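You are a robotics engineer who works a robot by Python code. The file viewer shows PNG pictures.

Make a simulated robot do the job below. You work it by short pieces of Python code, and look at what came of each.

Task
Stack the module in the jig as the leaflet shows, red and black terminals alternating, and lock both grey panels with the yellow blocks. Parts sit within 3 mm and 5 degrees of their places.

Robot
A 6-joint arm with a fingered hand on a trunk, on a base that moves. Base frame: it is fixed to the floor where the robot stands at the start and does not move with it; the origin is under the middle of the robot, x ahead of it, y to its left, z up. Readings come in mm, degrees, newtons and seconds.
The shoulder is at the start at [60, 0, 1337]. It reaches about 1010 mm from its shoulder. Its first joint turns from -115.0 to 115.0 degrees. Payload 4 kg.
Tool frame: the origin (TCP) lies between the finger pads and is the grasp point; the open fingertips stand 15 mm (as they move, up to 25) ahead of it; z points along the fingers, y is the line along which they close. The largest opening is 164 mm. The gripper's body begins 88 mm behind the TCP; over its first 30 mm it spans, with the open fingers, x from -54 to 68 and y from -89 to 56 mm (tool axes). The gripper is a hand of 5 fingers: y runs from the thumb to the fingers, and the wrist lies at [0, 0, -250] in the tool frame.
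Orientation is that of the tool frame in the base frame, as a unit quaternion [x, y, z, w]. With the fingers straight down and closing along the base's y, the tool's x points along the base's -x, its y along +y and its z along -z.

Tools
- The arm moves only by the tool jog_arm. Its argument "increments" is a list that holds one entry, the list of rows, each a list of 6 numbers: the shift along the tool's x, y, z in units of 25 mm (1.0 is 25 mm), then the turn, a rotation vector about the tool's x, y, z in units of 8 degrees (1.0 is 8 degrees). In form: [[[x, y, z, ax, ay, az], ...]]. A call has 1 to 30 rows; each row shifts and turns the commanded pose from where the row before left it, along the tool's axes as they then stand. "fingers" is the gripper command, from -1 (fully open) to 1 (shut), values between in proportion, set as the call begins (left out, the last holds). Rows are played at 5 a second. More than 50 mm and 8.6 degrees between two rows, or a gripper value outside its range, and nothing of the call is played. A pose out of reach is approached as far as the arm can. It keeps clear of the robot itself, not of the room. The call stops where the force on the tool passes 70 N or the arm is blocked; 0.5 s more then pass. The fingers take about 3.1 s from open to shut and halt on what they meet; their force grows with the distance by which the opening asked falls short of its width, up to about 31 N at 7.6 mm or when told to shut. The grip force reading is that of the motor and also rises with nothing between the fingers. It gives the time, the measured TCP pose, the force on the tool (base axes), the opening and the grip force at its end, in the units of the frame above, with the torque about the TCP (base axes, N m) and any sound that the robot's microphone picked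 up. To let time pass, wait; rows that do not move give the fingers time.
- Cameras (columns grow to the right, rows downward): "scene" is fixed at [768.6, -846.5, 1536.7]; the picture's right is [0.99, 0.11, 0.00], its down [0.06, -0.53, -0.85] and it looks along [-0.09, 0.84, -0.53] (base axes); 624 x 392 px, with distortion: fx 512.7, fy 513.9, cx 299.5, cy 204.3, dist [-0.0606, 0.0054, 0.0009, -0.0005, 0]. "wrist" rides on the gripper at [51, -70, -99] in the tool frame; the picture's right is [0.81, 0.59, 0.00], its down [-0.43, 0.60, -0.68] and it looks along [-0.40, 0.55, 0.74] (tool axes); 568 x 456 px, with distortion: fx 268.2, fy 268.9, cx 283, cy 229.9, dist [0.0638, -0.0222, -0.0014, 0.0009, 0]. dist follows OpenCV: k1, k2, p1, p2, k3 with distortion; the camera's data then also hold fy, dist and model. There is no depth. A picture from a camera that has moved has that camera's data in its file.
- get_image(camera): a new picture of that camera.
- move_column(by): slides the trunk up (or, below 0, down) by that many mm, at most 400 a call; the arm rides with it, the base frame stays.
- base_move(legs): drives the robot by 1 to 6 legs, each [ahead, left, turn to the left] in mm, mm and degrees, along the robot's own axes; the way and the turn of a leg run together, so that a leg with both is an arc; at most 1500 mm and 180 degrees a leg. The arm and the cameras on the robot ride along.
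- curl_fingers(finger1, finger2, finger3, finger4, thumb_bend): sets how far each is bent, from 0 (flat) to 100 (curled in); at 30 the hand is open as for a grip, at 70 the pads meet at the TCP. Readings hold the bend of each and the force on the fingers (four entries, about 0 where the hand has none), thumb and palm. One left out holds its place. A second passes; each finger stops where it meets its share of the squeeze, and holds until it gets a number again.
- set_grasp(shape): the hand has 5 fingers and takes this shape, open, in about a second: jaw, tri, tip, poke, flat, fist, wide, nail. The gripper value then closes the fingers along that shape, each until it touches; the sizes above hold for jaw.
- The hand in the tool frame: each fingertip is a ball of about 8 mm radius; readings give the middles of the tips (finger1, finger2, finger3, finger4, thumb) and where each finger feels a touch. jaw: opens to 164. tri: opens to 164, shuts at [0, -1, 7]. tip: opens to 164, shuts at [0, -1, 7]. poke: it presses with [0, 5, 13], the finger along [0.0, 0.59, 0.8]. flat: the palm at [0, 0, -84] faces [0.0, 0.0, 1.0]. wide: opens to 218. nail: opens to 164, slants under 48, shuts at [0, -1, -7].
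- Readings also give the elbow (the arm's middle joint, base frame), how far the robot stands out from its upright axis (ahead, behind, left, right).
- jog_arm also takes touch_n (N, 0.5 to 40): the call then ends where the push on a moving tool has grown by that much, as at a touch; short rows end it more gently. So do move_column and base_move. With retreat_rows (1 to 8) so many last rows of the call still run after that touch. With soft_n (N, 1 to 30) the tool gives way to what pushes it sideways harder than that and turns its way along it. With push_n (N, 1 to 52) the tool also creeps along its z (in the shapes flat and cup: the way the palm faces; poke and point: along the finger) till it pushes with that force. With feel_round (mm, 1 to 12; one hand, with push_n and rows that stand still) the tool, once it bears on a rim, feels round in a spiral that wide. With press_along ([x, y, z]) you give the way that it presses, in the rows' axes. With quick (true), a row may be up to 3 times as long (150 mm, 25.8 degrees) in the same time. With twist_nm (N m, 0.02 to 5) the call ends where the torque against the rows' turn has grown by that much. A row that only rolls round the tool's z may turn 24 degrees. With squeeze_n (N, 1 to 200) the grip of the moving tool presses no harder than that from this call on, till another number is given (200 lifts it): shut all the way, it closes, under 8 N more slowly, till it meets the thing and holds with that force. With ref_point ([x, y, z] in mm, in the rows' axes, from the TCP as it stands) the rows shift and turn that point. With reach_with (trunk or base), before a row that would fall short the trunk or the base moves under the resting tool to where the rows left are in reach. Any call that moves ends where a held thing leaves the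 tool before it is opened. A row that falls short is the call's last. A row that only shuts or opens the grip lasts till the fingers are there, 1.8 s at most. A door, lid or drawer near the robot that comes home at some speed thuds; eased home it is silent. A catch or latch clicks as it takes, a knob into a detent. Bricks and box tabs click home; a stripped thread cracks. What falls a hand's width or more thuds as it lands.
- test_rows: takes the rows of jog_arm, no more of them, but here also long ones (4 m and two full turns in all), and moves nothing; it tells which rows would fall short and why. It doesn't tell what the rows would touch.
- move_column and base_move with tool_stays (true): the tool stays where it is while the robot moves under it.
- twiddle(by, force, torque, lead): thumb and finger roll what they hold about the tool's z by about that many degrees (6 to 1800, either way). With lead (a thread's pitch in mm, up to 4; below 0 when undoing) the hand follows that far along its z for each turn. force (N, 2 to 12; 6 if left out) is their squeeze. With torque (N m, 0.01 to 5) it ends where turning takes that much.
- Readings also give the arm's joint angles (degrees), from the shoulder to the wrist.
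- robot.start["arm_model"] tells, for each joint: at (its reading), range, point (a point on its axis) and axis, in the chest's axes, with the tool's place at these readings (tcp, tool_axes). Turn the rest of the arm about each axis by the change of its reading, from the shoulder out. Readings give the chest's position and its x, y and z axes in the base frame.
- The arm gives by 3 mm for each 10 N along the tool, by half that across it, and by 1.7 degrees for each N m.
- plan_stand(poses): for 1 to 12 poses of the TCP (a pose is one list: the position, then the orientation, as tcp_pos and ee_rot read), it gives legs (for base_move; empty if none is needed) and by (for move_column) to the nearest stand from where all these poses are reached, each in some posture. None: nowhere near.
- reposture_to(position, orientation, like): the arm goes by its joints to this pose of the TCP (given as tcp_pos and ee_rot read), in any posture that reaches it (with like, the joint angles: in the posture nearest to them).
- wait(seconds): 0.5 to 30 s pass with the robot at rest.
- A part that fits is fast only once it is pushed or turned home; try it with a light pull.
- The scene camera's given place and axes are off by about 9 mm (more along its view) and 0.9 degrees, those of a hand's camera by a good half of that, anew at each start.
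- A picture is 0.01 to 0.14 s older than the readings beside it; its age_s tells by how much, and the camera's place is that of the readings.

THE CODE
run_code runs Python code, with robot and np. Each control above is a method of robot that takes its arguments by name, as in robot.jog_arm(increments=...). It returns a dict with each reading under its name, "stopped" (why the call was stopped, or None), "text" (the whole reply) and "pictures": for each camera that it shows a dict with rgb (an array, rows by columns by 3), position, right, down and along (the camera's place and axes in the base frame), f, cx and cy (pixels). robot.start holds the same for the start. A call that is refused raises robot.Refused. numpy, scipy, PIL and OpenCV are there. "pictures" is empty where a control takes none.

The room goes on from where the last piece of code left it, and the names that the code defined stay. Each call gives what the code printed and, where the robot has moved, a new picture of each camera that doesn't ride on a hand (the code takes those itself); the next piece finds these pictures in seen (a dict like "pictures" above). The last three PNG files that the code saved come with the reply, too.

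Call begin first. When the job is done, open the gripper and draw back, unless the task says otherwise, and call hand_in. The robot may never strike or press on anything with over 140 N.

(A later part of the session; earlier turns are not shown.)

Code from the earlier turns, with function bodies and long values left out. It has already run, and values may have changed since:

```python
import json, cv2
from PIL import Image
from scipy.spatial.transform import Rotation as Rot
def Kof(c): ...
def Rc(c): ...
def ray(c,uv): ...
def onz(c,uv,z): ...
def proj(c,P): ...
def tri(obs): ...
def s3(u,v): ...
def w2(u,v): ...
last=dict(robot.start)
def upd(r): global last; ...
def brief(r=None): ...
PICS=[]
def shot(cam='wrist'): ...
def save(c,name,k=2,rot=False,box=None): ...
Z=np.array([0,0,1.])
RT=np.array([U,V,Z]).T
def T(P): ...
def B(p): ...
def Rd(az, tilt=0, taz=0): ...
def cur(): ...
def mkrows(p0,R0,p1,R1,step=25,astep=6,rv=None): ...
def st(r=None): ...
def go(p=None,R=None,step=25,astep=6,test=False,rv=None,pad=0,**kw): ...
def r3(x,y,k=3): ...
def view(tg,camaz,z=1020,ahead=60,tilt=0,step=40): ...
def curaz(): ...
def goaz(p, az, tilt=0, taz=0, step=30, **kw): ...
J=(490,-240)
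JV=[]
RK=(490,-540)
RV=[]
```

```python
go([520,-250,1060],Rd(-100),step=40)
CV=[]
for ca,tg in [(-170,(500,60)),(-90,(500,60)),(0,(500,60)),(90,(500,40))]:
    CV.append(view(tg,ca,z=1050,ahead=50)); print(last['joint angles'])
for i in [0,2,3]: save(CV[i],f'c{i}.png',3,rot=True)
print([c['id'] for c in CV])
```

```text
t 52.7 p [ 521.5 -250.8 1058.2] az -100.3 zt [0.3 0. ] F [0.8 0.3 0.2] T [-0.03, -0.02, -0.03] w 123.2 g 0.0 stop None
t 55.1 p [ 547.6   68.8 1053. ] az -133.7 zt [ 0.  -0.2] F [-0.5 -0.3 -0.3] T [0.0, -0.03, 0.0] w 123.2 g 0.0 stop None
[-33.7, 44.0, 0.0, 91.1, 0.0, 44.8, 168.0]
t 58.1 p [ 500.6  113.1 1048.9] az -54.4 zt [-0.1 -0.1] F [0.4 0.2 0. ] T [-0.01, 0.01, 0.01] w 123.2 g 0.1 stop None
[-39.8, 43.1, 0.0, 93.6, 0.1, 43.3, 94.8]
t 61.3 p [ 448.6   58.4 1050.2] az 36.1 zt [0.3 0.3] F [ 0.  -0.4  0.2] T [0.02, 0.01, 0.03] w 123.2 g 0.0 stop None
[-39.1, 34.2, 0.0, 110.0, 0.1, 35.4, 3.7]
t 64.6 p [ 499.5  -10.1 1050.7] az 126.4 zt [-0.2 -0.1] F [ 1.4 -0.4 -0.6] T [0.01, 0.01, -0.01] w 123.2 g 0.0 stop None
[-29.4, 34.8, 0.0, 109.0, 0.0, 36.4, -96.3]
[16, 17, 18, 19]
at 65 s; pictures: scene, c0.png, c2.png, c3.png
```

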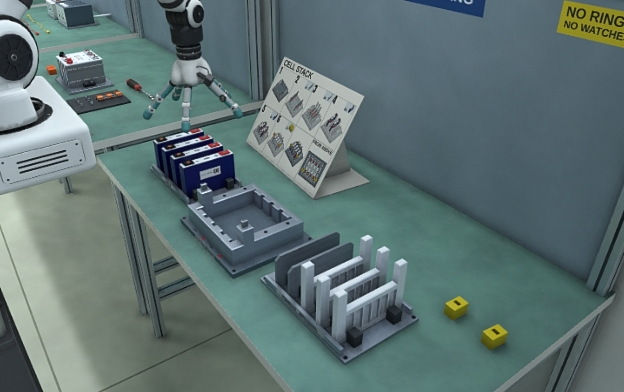

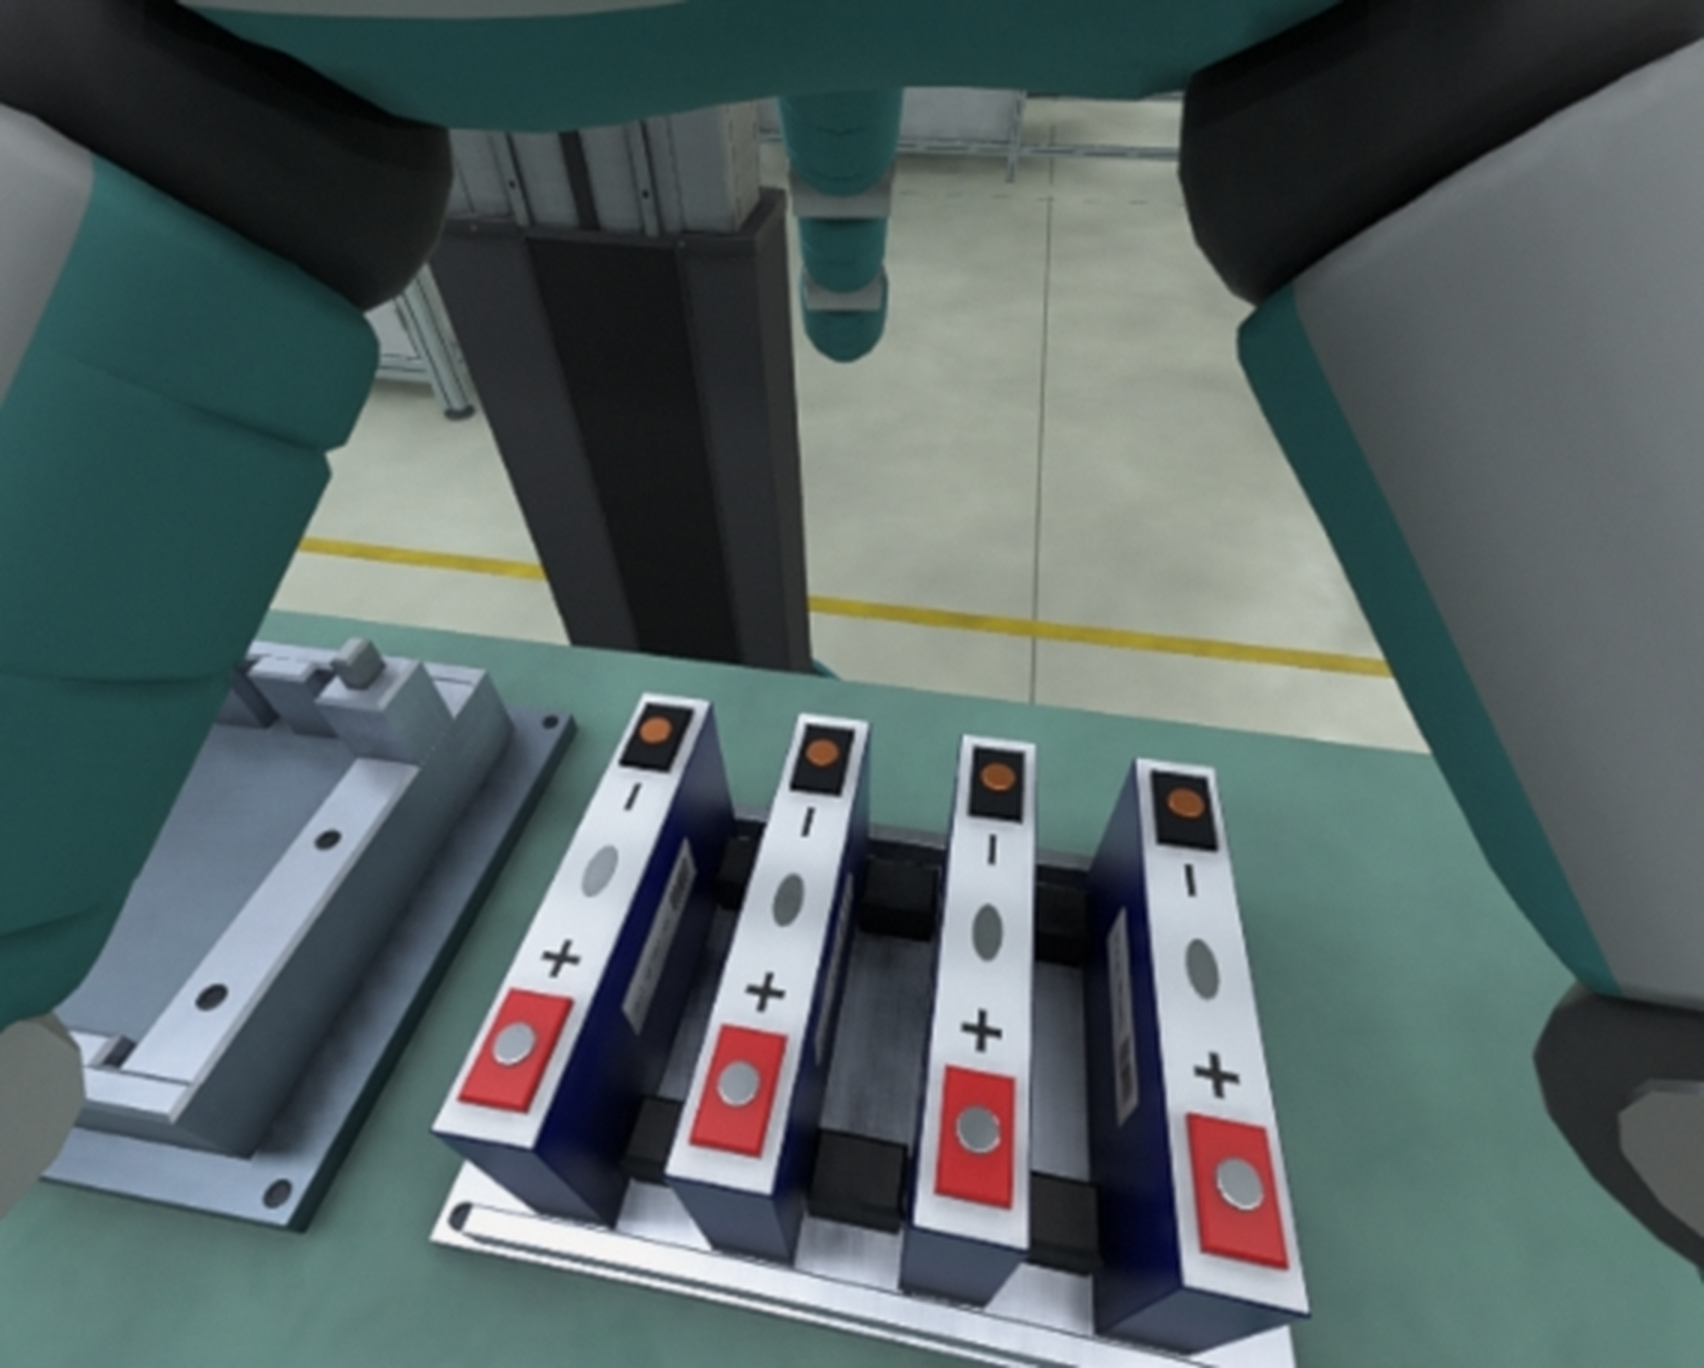

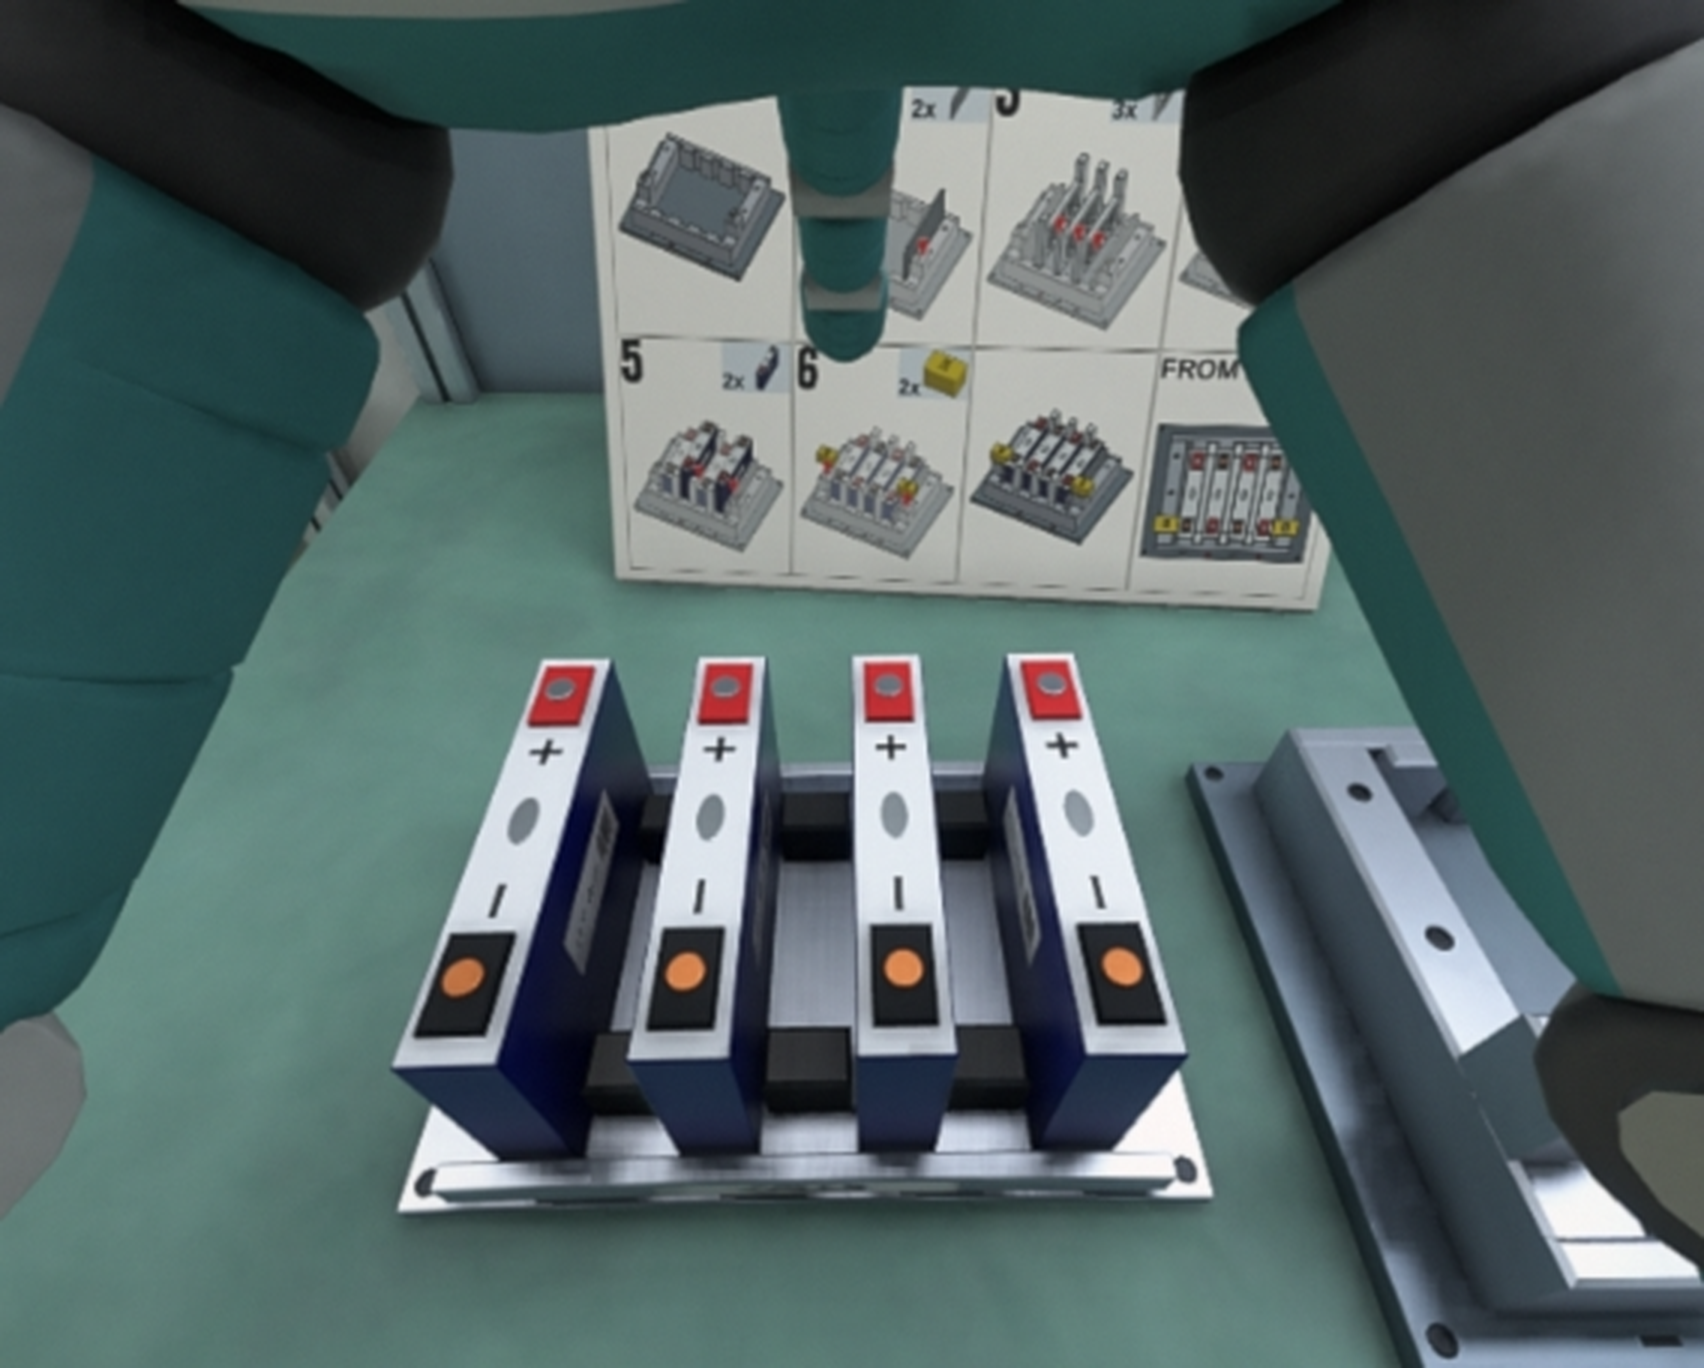

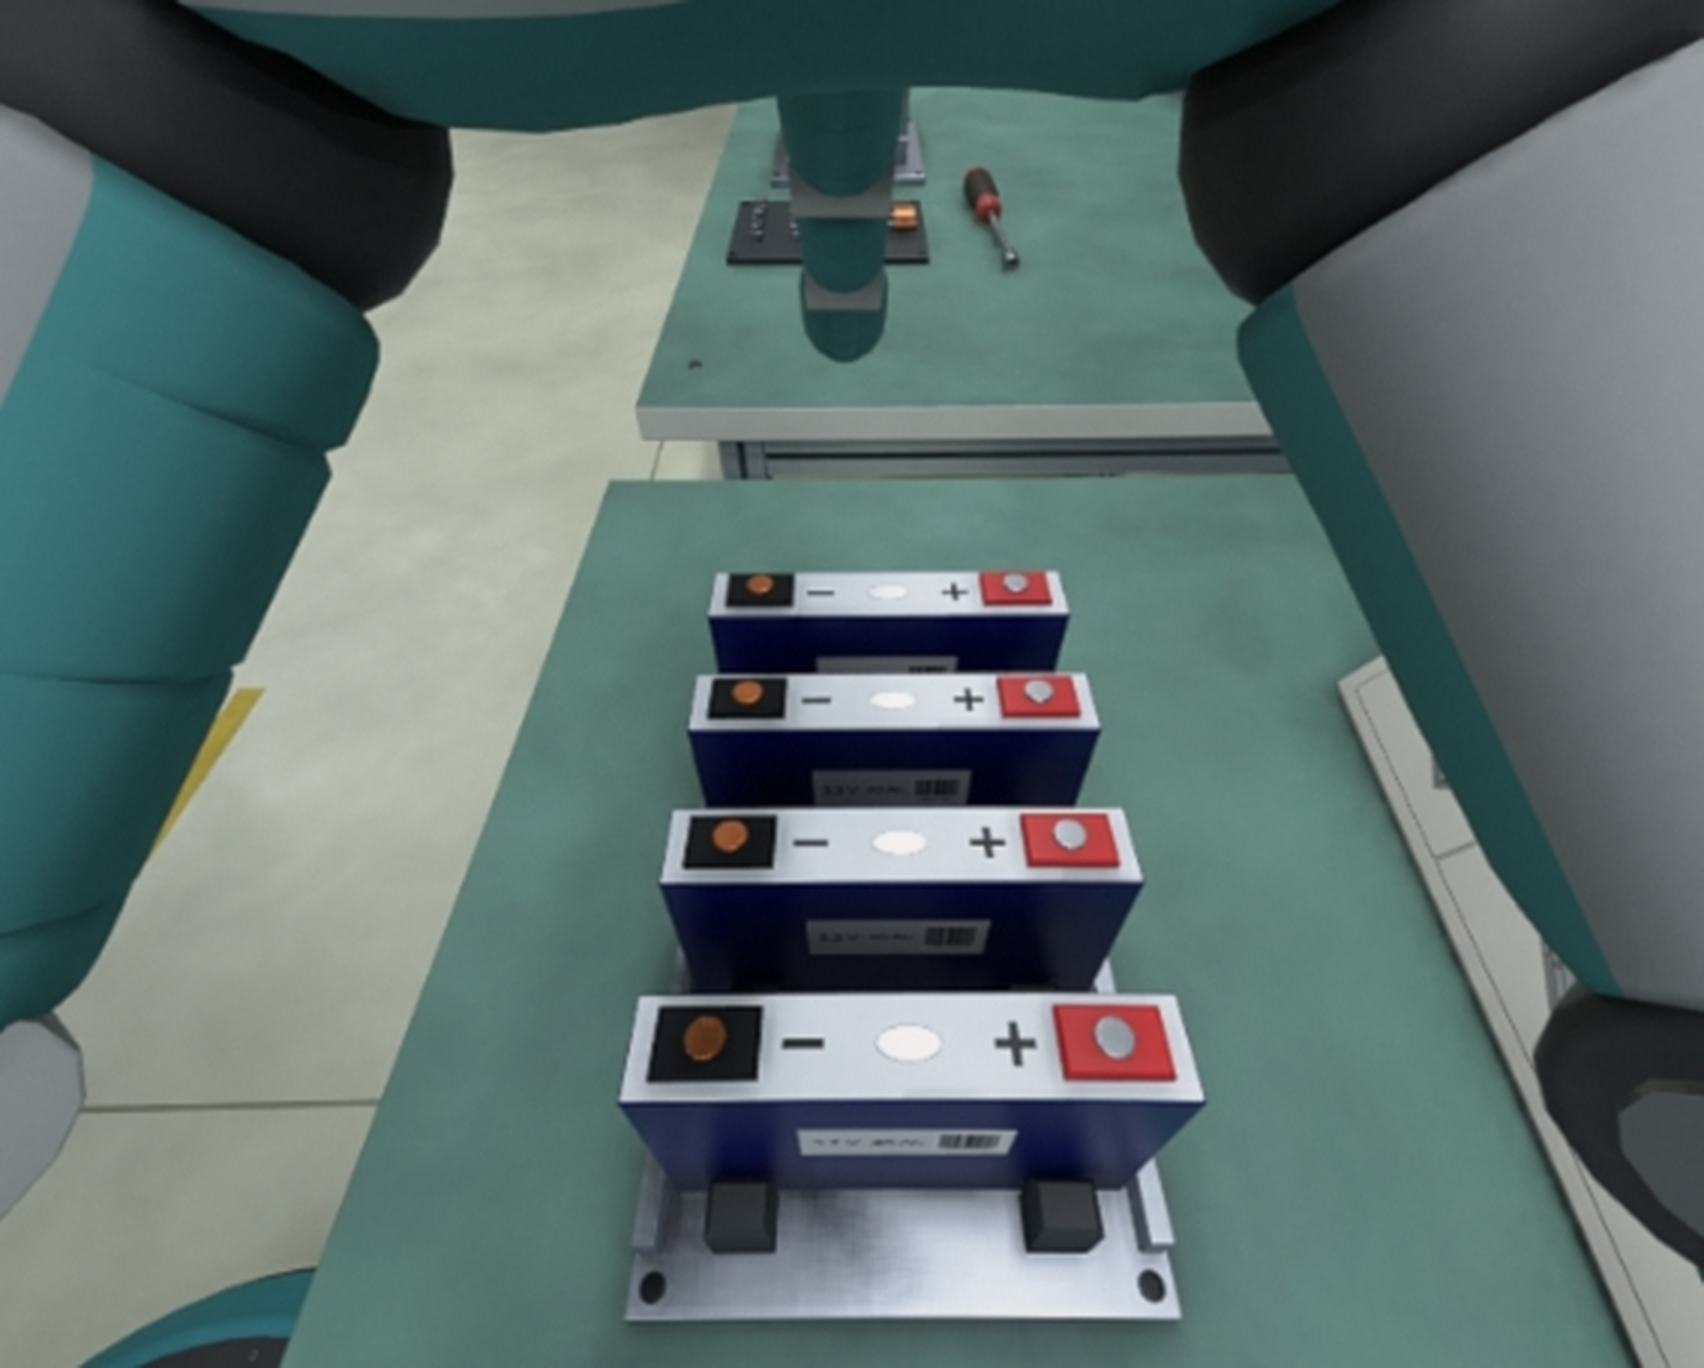

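```python
from scipy.optimize import least_squares
OB={8:dict(JLb=(608,704),JLm=(572,838),JRb=(1105,698),JRm=(1144,830),JFL=(422,1235),JFR=(1305,1222),CRB=(454,716),CRF=(291,1080),RLB=(1230,677),RLF=(1407,1060)),
9:dict(JRb=(693,650),JRm=(836,649),JLb=(585,1204),JLm=(827,1199),RLB=(622,607)),
10:dict(JRm=(561,839),JRb=(472,1020),JLm=(1151,927),JLb=(1174,1144),JBR=(354,1213),RLF=(462,767),RLB=(157,1246),CRF=(1343,887)),
11:dict(JLm=(859,652),JLb=(1002,650),JRm=(872,1205),JRb=(1113,1203),CRB=(1037,598)),
12:dict(JLm=(863,399),JLb=(950,398),JRm=(867,581),JRb=(980,580),JFR=(680,679),JBR=(1054,678)),
13:dict(JRb=(376,746),JRm=(312,873),JBR=(508,734),JFR=(324,1219),RLB=(623,719)),
14:dict(RLB=(445,1328),RLF=(998,1315)),
15:dict(RLF=(1135,890),JFR=(1251,816),JRm=(1447,1011),JRb=(1518,1226)),
16:dict(JLm=(328,840),JLb=(211,997),JFL=(550,722),JBL=(277,1193),cA=(655,730),cB=(822,752),cC=(997,776),cD=(1185,802),sA=(513,1043),sB=(738,1083),sC=(978,1129),sD=(1240,1183)),
18:dict(JLb=(1359,792),JLm=(1440,938),JBL=(1213,773),JFL=(1441,1340),cA=(1122,966),cB=(903,968),cC=(685,971),cD=(463,976),sA=(1052,683),sB=(888,685),sC=(725,687),sD=(559,688)),
19:dict(CRF=(652,1287),CRB=(1151,1285),cA=(705,1038),cB=(730,835),cC=(747,692),cD=(760,583),sA=(1114,1037),sB=(1070,833),sC=(1038,690),sD=(1015,582))}
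OBS={i:{n:np.array(r3(*uv)) for n,uv in d.items()} for i,d in OB.items()}
def orth(R):
    u,s,vt=np.linalg.svd(R);return u@vt
def adj(c,he,d=None):
    R=orth(Rc(c));pos=np.array(c['position'])+R@he[:3];R=R@Rot.from_rotvec(np.radians(he[3:6])).as_matrix()
    if d is not None:
        dR=Rot.from_rotvec(np.radians(d[3:])).as_matrix(); pos=c['tcp']+dR@(pos-c['tcp'])+d[:3];R=dR@R
    o=dict(c);o.update(position=RT.T@pos,right=RT.T@R[:,0],down=RT.T@R[:,1],along=RT.T@R[:,2]);return o
def BA(sp=0.3,sa=0.06,px=0.25):
    names=sorted({n for d in OBS.values() for n in d});ids=sorted(OBS)
    P0=np.array([tri([(adj(PICS[i],np.zeros(6)),OBS[i][n]) for i in ids if n in OBS[i]])[0] for n in names])
    def res(x,full=True):
        he=x[:6];D=x[6:6+6*len(ids)].reshape(-1,6);P=x[6+6*len(ids):].reshape(-1,3);out=[]
        for k,i in enumerate(ids):
            c=adj(PICS[i],he,D[k]);ns=list(OBS[i]);out.append(((proj(c,P[[names.index(n) for n in ns]])-np.array([OBS[i][n] for n in ns]))/px).ravel())
        if full: out+= [(D[:,:3]/sp).ravel(),(D[:,3:]/sa).ravel(),he[:3]/4,he[3:]/0.5]
        return np.concatenate(out)
    s=least_squares(res,np.r_[np.zeros(6+6*len(ids)),P0.ravel()])
    x=s.x;cov=np.linalg.inv(s.jac.T@s.jac)
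    print('rms px',np.sqrt(np.mean(res(x,False)**2))*px,'he',x[:6].round(2).tolist(),'sd',np.sqrt(np.diag(cov))[:6].round(2).tolist())
    return x[:6],dict(zip(ids,x[6:6+6*len(ids)].reshape(-1,6))),dict(zip(names,x[6+6*len(ids):].reshape(-1,3)))
HE,DD,PT=BA()
for i in DD: print(i,DD[i].round(2).tolist())
for n in PT: print(n,PT[n])
```

```text
rms px 0.13116389644488263 he [-1.77, 1.48, 3.54, -0.63, 0.03, 0.16] sd [0.23, 2.68, 2.9, 0.05, 0.04, 0.04]
8 [-0.0, 0.19, 0.18, 0.04, 0.01, -0.04]
9 [0.41, 0.08, 0.32, -0.0, -0.07, 0.05]
10 [0.4, -0.32, -0.33, -0.01, -0.01, 0.05]
11 [-0.13, 0.25, -0.0, 0.01, 0.02, -0.04]
12 [-0.3, 0.26, 0.44, 0.1, 0.11, 0.01]
13 [-0.38, -0.14, -0.29, -0.06, 0.05, 0.08]
14 [0.24, -0.22, 0.22, -0.02, -0.04, -0.02]
15 [0.12, 0.02, -0.15, 0.02, -0.05, 0.02]
16 [-0.81, 0.77, -0.55, 0.13, 0.05, -0.06]
18 [0.14, -0.3, 0.5, -0.05, 0.02, -0.06]
19 [0.31, -0.59, -0.33, -0.04, -0.03, 0.02]
CRB [592.9 -53.4 828.8]
CRF [437.2 -54.6 829.4]
JBL [ 597.1 -112.9  835.4]
JBR [ 599.2 -367.4  833.9]
JFL [ 393.9 -114.4  833.9]
JFR [ 395.3 -368.8  833.9]
JLb [ 555.6 -143.1  878.7]
JLm [ 495.5 -143.5  878.5]
JRb [ 557.  -338.1  878.4]
JRm [ 497.  -338.5  878.4]
RLB [ 614.2 -421.4  827.8]
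RLF [ 441.2 -422.3  828.6]
cA [461.8 -16.4 930.1]
cB [461.3  43.6 930.1]
cC [461.  103.4 930.3]
cD [460.7 163.1 930.8]
sA [567.6 -15.8 930.2]
sB [567.3  44.2 930.3]
sC [566.8 104.2 930.1]
sD [566.4 164.1 930.5]
at 65 s; pictures: none, as the robot has not moved
```

```python
def blob(c,uv,rad=6):
    g=c['rgb'].astype(float).mean(2); uv=np.array(uv,float)
    for it in range(3):
        x0,y0=int(round(uv[0])),int(round(uv[1]));R=int(rad+2)
        if x0<R or y0<R or x0>=568-R or y0>=456-R: return None
        sub=g[y0-R:y0+R+1,x0-R:x0+R+1];yy,xx=np.mgrid[y0-R:y0+R+1,x0-R:x0+R+1]
        d=np.hypot(xx-uv[0],yy-uv[1]);bg=np.median(sub[(d>rad-1)&(d<rad+1)]);mn=sub[d<rad].min()
        if bg-mn<20: return None
        wgt=np.clip((bg-sub)/(bg-mn)*2.5-0.5,0,1)*(d<rad);uv=np.array([(wgt*xx).sum(),(wgt*yy).sum()])/wgt.sum()
    return uv
go([490,-200,1060],Rd(60),step=40)
TV=[]
for p_,az,tilt,taz in [([520,-240,1010],36,30,180),([490,-200,1010],126,30,-90),([490,-280,1020],-54,30,90),([380,-240,1040],36,15,0)]:
    go([490,-240,1050],Rd(az),step=40,astep=8)
    go(p_,Rd(az,tilt,taz));upd(robot.wait(seconds=0.5));TV.append(shot())
go([490,-240,1050],Rd(36))
ims=[]
for c in TV:
    a=adj(c,HE);im=cv2.resize(c['rgb'],None,fx=1.5,fy=1.5,interpolation=cv2.INTER_CUBIC);d={}
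    for n in PT:
        if n[0] not in 'JRC': continue
        uv=proj(a,PT[n])[0];dist=np.linalg.norm(PT[n]-a['position'])
        b=blob(c,uv,rad=4*268/dist+2.5)
        if b is not None and np.linalg.norm(b-uv)<4:
            d[n]=b;q=tuple(int(v) for v in (b+.5)*1.5);cv2.circle(im,q,9,(255,0,0),1);cv2.putText(im,n,(q[0]+9,q[1]),0,.5,(255,255,0),1)
    c['det']=d;ims.append(im);print(c['id'],{n:(d[n]-proj(a,PT[n])[0]).round(1).tolist() for n in d})
Image.fromarray(np.vstack([np.hstack(ims[:2]),np.hstack(ims[2:])])).save('a.png')
```

```text
t 67.8 p [ 492.  -199.8 1058.6] az 59.8 zt [0.1 0.3] F [-0.4  0.  -0.1] T [0.03, -0.03, 0.02] w 123.2 g 0.0 stop None
t 69.5 p [ 488.5 -240.4 1050.5] az 36.4 zt [-0.4 -0.2] F [ 1.4  0.4 -0.2] T [-0.03, 0.01, -0.03] w 123.2 g 0.2 stop None
t 71.0 p [ 520.9 -240.9 1008.4] az 39.9 zt [-28.4   0.2] F [-1.5  0.1 -0.1] T [-0.01, 0.01, 0.01] w 123.2 g 0.0 stop None
t 74.4 p [ 488.8 -238.7 1052. ] az 125.9 zt [-0.1 -0.5] F [-0.6 -0.   0.3] T [-0.02, -0.04, -0.02] w 123.2 g 0.1 stop None
t 76.0 p [ 491.5 -202.  1008.9] az 129.9 zt [  0.2 -28.6] F [-0.3  0.7 -0.5] T [-0.02, 0.03, 0.02] w 123.2 g 0.0 stop None
t 79.8 p [ 489.6 -224.8 1034.1] az -122.0 zt [14.1 -9.5] F [-0.6 -0.2  0.3] T [-0.0, 0.01, -0.01] w 123.2 g 0.0 stop None
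t 80.5 p [ 488.7 -228.9 1031. ] az -116.3 zt [16.  -6.5] F [-0.1  1.3 -0.2] T [0.02, 0.02, -0.01] w 123.2 g 0.1 stop None
t 81.7 p [ 487.1 -229.3 1029.9] az -109.0 zt [16.7 -5.2] F [-0.1 -0.2  0.4] T [-0.02, 0.01, -0.02] w 123.2 g 0.0 stop None
t 84.9 p [ 429.7 -235.3 1033.1] az -31.9 zt [18.1 -0.7] F [ 0.5 -0.   0.1] T [-0.01, 0.01, -0.01] w 123.2 g 0.0 stop None
t 86.1 p [ 439.  -236.8 1036.8] az -20.5 zt [15.4  1.1] F [-0.4 -0.6  0. ] T [-0.01, -0.03, 0.01] w 123.2 g 0.0 stop None
20 {'CRB': [1.6, -1.0], 'CRF': [1.2, -1.8], 'JBR': [-3.8, -1.3], 'JFR': [-2.3, -1.6], 'JLb': [1.2, -1.5], 'JLm': [1.5, -1.8], 'JRb': [0.7, -1.6], 'JRm': [0.6, -2.0], 'RLB': [-0.1, -0.8], 'RLF': [0.5, -1.8]}
21 {'CRB': [-0.1, 0.4], 'CRF': [0.5, 0.5], 'JBL': [-0.0, 1.0], 'JFL': [1.1, 1.5], 'JLb': [-0.2, -0.1], 'JLm': [0.3, -0.2], 'JRb': [-0.2, -0.7], 'JRm': [0.0, -1.2]}
22 {'JBR': [1.8, -2.5], 'JFL': [-2.6, 1.1], 'JLm': [-2.2, -0.4], 'JRb': [-1.4, -0.3], 'JRm': [-1.3, -0.1], 'RLB': [-0.4, 0.4], 'RLF': [0.6, 1.3]}
23 {'JFR': [0.8, 0.4], 'JRb': [0.6, 0.3], 'JRm': [0.8, 0.3], 'RLB': [-0.0, 2.4], 'RLF': [0.1, 1.9]}
at 86 s; pictures: scene, a.png
```

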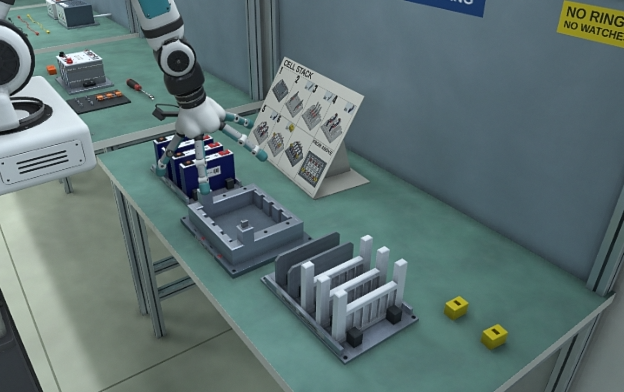

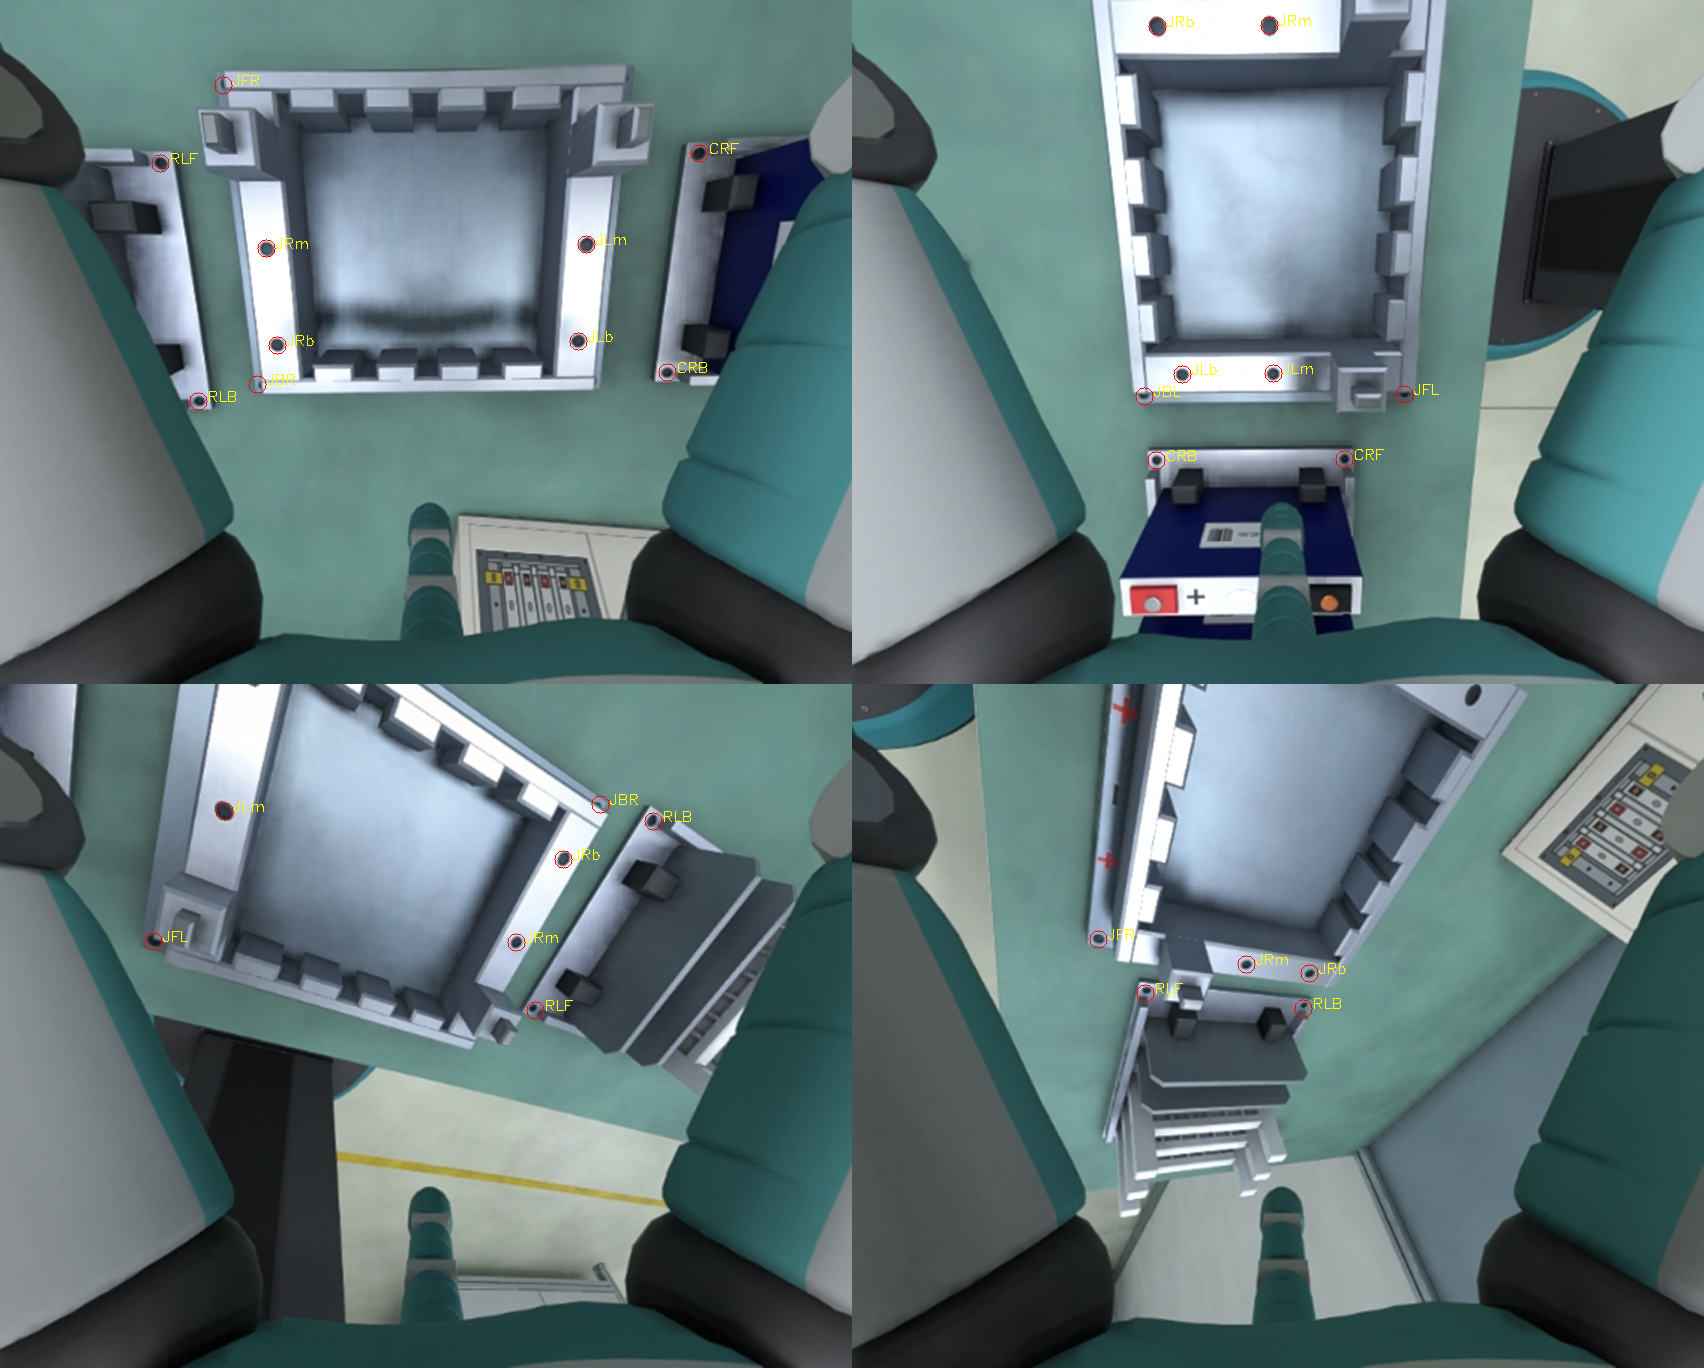

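```python
print(last['text'])
for c in TV:
    OBS[c['id']]={n:v for n,v in c['det'].items() if n in ('JLb','JLm','JRb','JRm') or (c['id']==20 and n[0] in 'CR') or (c['id']==21 and n[0]=='C')}
ang=np.radians(41.38)
U=np.array([np.cos(ang),np.sin(ang),0]);V=np.array([-np.sin(ang),np.cos(ang),0]);RT=np.array([U,V,Z]).T
HE,DD,PT=BA(sp=0.4,sa=0.08,px=0.2)
for i in DD: print(i,DD[i].round(2).tolist())
for n in PT: print(n,PT[n])
```

```text
clock: 86.1
tcp_pos: [486.7, 109.3, 1036.8]
ee_rot: [0.559, 0.818, 0.134, 0.025]
force: [0.1, -0.7, 0.0]
torque: [0.01, -0.03, 0.01]
width: 123.2
gripper_force: 0.0
shape: fingers
bend: [6.0, 0.0, 0.0, 0.0, 0.0]
finger forces: [0.0, 0.1, 0.1, 0.1, 0.0, 0.1]
fingertips: [[110.5, -36.1, -10.1], [69.0, 94.7, -11.4], [-69.3, 95.4, -9.4], [-112.7, -36.1, -11.0], [-0.8, -119.1, -12.9]]
joint angles: [-3.2, 20.1, 0.0, 143.6, -163.2, -0.7, -173.1]
elbow: [334.4, -47.3, 1656.1]
out of reach, approached as far as the arm can: row 3 (row 3: joint 4, 6 at its end (1 is at the shoulder); short by 5.0 mm and 6.0 degrees)
joints allow a turn about the tool's z of: [360.0, 0.0]
trunk travel left (down, up): [-865.0, 125.0]
robot x, y, heading: [175.3, -197.2, 41.6]
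stands out: [556.0, 336.0, 308.0, 318.0]
chest position: [175.1, -195.7, 1337.4]
chest axes: [[0.7472, 0.6645, -0.0011], [-0.6645, 0.7472, -0.0009], [0.0002, 0.0014, 1.0]]
rms px 0.10865560693214396 he [-1.82, 3.24, 2.1, -0.57, 0.05, 0.17] sd [0.21, 0.42, 0.53, 0.04, 0.04, 0.04]
8 [-0.3, 0.19, 0.27, 0.06, -0.01, -0.05]
9 [0.1, 0.18, 0.5, -0.01, -0.08, 0.07]
10 [0.24, -0.26, -0.35, 0.0, 0.04, 0.05]
11 [-0.29, 0.35, 0.09, 0.04, 0.05, -0.06]
12 [-0.41, 0.37, 0.59, 0.15, 0.15, 0.01]
13 [-0.51, -0.03, -0.33, -0.06, 0.05, 0.12]
14 [0.08, -0.25, 0.4, -0.01, -0.02, -0.04]
15 [0.0, 0.12, -0.08, 0.07, -0.03, 0.06]
16 [-1.05, 0.94, -0.6, 0.12, 0.04, -0.09]
18 [-0.02, -0.26, 0.71, -0.07, 0.03, -0.07]
19 [0.29, -0.63, -0.38, 0.01, 0.01, 0.01]
20 [0.79, -0.14, -0.17, -0.04, 0.03, 0.02]
21 [0.14, -0.18, -0.48, -0.03, -0.08, -0.04]
22 [1.12, -0.32, -0.04, -0.04, -0.13, 0.01]
23 [-0.2, -0.09, -0.14, -0.01, 0.04, -0.0]
CRB [592.3 -57.1 831.3]
CRF [436.7 -57.3 831.7]
JBL [ 596.3 -116.7  837.4]
JBR [ 596.6 -371.   836.1]
JFL [ 392.9 -116.8  836.3]
JFR [ 392.7 -371.1  836.1]
JLb [ 554.5 -146.5  881. ]
JLm [ 494.4 -146.5  880.8]
JRb [ 554.6 -341.5  880.6]
JRm [ 494.6 -341.5  880.6]
RLB [ 611.3 -425.3  830. ]
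RLF [ 438.2 -425.   830.5]
cA [461.7 -19.2 932.3]
cB [461.6  40.8 932.3]
cC [461.6 100.5 932.5]
cD [461.8 160.2 932.9]
sA [567.4 -19.4 932.4]
sB [567.5  40.6 932.5]
sC [567.4 100.6 932.3]
sD [567.4 160.5 932.7]
at 86 s; pictures: none, as the robot has not moved
```

```python
upd(robot.move_column(by=120));st()
q=Rot.from_matrix(RT@Rd(36)).as_quat()
try:
    r=upd(robot.reposture_to(position=[float(x) for x in B([470,-240,1190])],orientation=[float(x) for x in q],like=[-3,26,0,120,0,35,-33]));st();print(r['joint angles'])
except robot.Refused as e: print(e)
```

```text
t 88.1 p [ 439.7 -239.  1155.5] az -20.9 zt [15.4  1. ] F [-0.9  0.7 -0.4] T [-0.02, -0.01, -0.02] w 123.2 g 0.0 stop None
t 93.2 p [ 471.1 -240.1 1190.6] az 35.8 zt [-0.2  0. ] F [ 0.1 -0.3 -1. ] T [0.02, 0.02, -0.01] w 123.1 g 0.0 stop None
[-2.9, 22.1, 0.0, 127.1, 0.1, 30.9, -32.8]
at 93 s; pictures: scene
```

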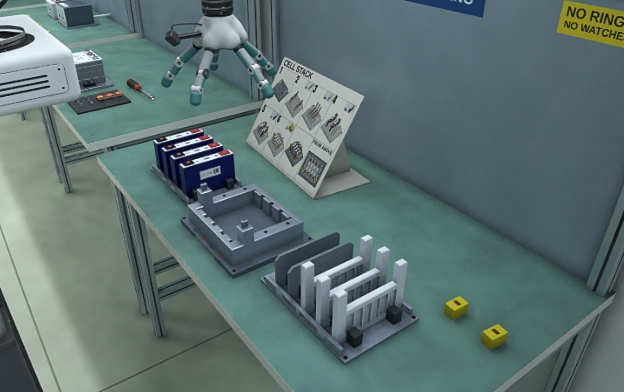

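```python
upd(robot.move_column(by=-100));upd(robot.move_column(by=-160,tool_stays=True));st();print(last['joint angles'],last['chest position'])
def cam(i):
    c=PICS[i] if isinstance(i,int) else i
    return adj(c,HE,DD.get(c['id']))
def rect(c,o,ex,ey,xr,yr,k=5,grid=10,lab=True):
    # plane point = o+x*ex+y*ey ; picture: x to the right from xr[0] to xr[1], y downward from yr[0] to yr[1]
    a=cam(c);nx=int(abs(xr[1]-xr[0])*k);ny=int(abs(yr[1]-yr[0])*k)
    xs=xr[0]+(np.arange(nx)+.5)/nx*(xr[1]-xr[0]);ys=yr[0]+(np.arange(ny)+.5)/ny*(yr[1]-yr[0])
    X,Y=np.meshgrid(xs,ys);P=np.array(o,float)+X[...,None]*np.array(ex,float)+Y[...,None]*np.array(ey,float)
    q=(P-a['position'])@Rc(a);x=q[...,0]/q[...,2];y=q[...,1]/q[...,2];k1,k2,p1,p2,k3=a['dist'];r2=x*x+y*y;f=1+k1*r2+k2*r2*r2
    mx=a['f']*(x*f+2*p1*x*y+p2*(r2+2*x*x))+a['cx'];my=a['fy']*(y*f+p1*(r2+2*y*y)+2*p2*x*y)+a['cy'];mx[(q[...,2]<=0)|(r2>2.5)]=-50
    im=cv2.remap(a['rgb'],mx.astype('f4'),my.astype('f4'),cv2.INTER_CUBIC)
    if grid:
        ov=im.copy()
        for g in np.arange(np.ceil(min(xr)/grid)*grid,max(xr),grid):
            px=int((g-xr[0])/(xr[1]-xr[0])*nx);cv2.line(ov,(px,0),(px,ny),(255,60,0),1)
        for g in np.arange(np.ceil(min(yr)/grid)*grid,max(yr),grid):
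            py=int((g-yr[0])/(yr[1]-yr[0])*ny);cv2.line(ov,(0,py),(nx,py),(255,60,0),1)
        im=cv2.addWeighted(im,.65,ov,.35,0)
        if lab:
            s=grid*(1 if grid*k>=45 else 2)
            for g in np.arange(np.ceil(min(xr)/s)*s,max(xr),s):
                px=int((g-xr[0])/(xr[1]-xr[0])*nx);cv2.putText(im,'%d'%g,(px+1,12),0,.4,(255,255,0),1)
            for g in np.arange(np.ceil(min(yr)/s)*s,max(yr),s):
                py=int((g-yr[0])/(yr[1]-yr[0])*ny);cv2.putText(im,'%d'%g,(1,py-2),0,.4,(255,255,0),1)
    return im
JU,JVv=494.6,-244.0
def top(c,z,ctr=(JU,JVv),hv=125,hu=105,k=5,grid=10):
    return rect(c,[ctr[0],ctr[1],z],[0,1,0],[1,0,0],(hv,-hv),(hu,-hu),k,grid)
Image.fromarray(top(20,880,k=6)).save('a.png')
def t3(*obs,k=3):
    P,e=tri([(cam(i),r3(x,y,k)) for i,x,y in obs]);return P,e
for n,o in dict(
 floorBL=[(8,668,742),(9,598,1160),(11,1030,743)],
 postL_near_in=[(8,535,988),(10,1122,697),(11,692,570)],
 postL_far_out=[(8,466,892),(10,1211,770)],
 tenonL=[(8,474,909),(9,1067,1143),(10,1175,697),(11,721,558)],
 tenonR=[(8,1250,900),(9,971,553),(10,588,628),(11,617,1158)],
 pan1_topfar=[(13,671,629),(14,443,1112),(15,1101,1301),(12,1132,721)],
 pan1_topnear=[(13,596,939),(14,973,1101),(15,1080,798),(12,765,721)],
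 pan2_topfar=[(13,769,629),(14,496,948),(15,913,1259),(12,1162,818)],
 pan2_topnear=[(13,738,937),(14,948,942),(15,958,781),(12,756,819)],
 pan1_corner_far=[(14,417,1132),(12,1149,741)],
 pan1_corner_near=[(14,998,1113),(12,745,742),(13,595,985)],
 sp1far=[(13,881,558),(14,504,750),(15,696,1182),(12,1247,893)],
 sp1near=[(13,896,878),(14,946,745),(15,825,701),(12,730,893)],
 sp2far=[(13,995,557),(14,541,646),(15,490,1147),(12,1318,1077)],
 sp2near=[(13,1061,877),(14,935,645),(15,694,684)],
 sp3far=[(13,1111,556),(14,572,563),(15,300,1112)],
 sp3near=[(13,1228,877),(14,926,562),(15,565,669)],
 y1=[(13,1164,584),(14,473,620),(9,583,323)],y2=[(13,1329,585),(14,522,520),(9,611,274)],
 cellA_nr=[(18,1186,1054),(16,645,695),(19,621,1101)],cellA_nl=[(18,1086,1054),(16,711,702),(19,640,997)],
 cellA_fr=[(18,1073,654),(16,434,1130),(19,1205,1100)],cellA_fl=[(18,1007,655),(16,533,1146),(19,1175,995)],
 cellA_bot=[(18,1113,1148),(19,678,1189)],
 ).items(): print(n,*t3(*o))
```

```text
t 98.0 p [ 470.5 -240.7 1089.9] az 35.9 zt [-0.1  0.1] F [-0.6 -0.3  0.3] T [-0.03, -0.0, 0.03] w 123.1 g 0.1 stop None
[-2.8, 3.4, 0.0, 122.6, 0.1, 54.1, -32.9] [175.6, -195.4, 1196.5]
floorBL [ 566.9 -163.7  841.2] [1.9, 3.5, 2.3]
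postL_near_in [ 431.6 -158.8  923.6] [9.2, 5.1, 8.2]
postL_far_out [ 457.  -134.4  914.9] [1.0, 0.9]
tenonL [ 443.1 -147.   931.1] [0.5, 1.5, 0.5, 0.7]
tenonR [ 442.3 -341.5  930.7] [1.0, 0.3, 0.5, 2.0]
pan1_topfar [ 597.8 -463.9  908.9] [1.3, 1.1, 1.2, 0.7]
pan1_topnear [ 451.2 -463.6  910. ] [1.2, 2.0, 0.6, 0.5]
pan2_topfar [ 597.4 -509.4  909.3] [0.3, 0.5, 0.5, 0.7]
pan2_topnear [ 452.  -509.3  909.9] [0.4, 1.0, 0.9, 0.7]
pan1_corner_far [ 609.3 -462.1  894.9] [0.1, 0.0]
pan1_corner_near [ 442.1 -463.1  896.8] [0.9, 0.7, 1.0]
sp1far [ 597.6 -559.2  948.2] [0.6, 0.8, 0.4, 0.1]
sp1near [ 451.9 -559.2  947.4] [0.5, 0.3, 0.3, 0.3]
sp2far [ 597.9 -607.1  948.5] [0.5, 0.7, 1.8, 0.8]
sp2near [ 451.8 -606.9  947.8] [0.8, 0.5, 0.1]
sp3far [ 597.6 -654.7  948.8] [0.5, 0.9, 1.3]
sp3near [ 451.9 -655.1  948.1] [0.6, 0.5, 0.3]
y1 [ 692.9 -728.6  850.2] [0.6, 0.5, 0.2]
y2 [ 689.4 -820.1  851.5] [0.5, 0.2, 0.3]
cellA_nr [441.3 -31.8 926. ] [0.3, 0.2, 0.0]
cellA_nl [441.1  -6.1 926.4] [0.0, 0.2, 0.3]
cellA_fr [587.9 -32.  926.6] [0.3, 0.6, 0.4]
cellA_fl [587.6  -6.4 926.9] [0.3, 0.7, 0.5]
cellA_bot [441.6 -32.9 836.5] [0.0, 0.0]
at 98 s; pictures: scene, a.png
```

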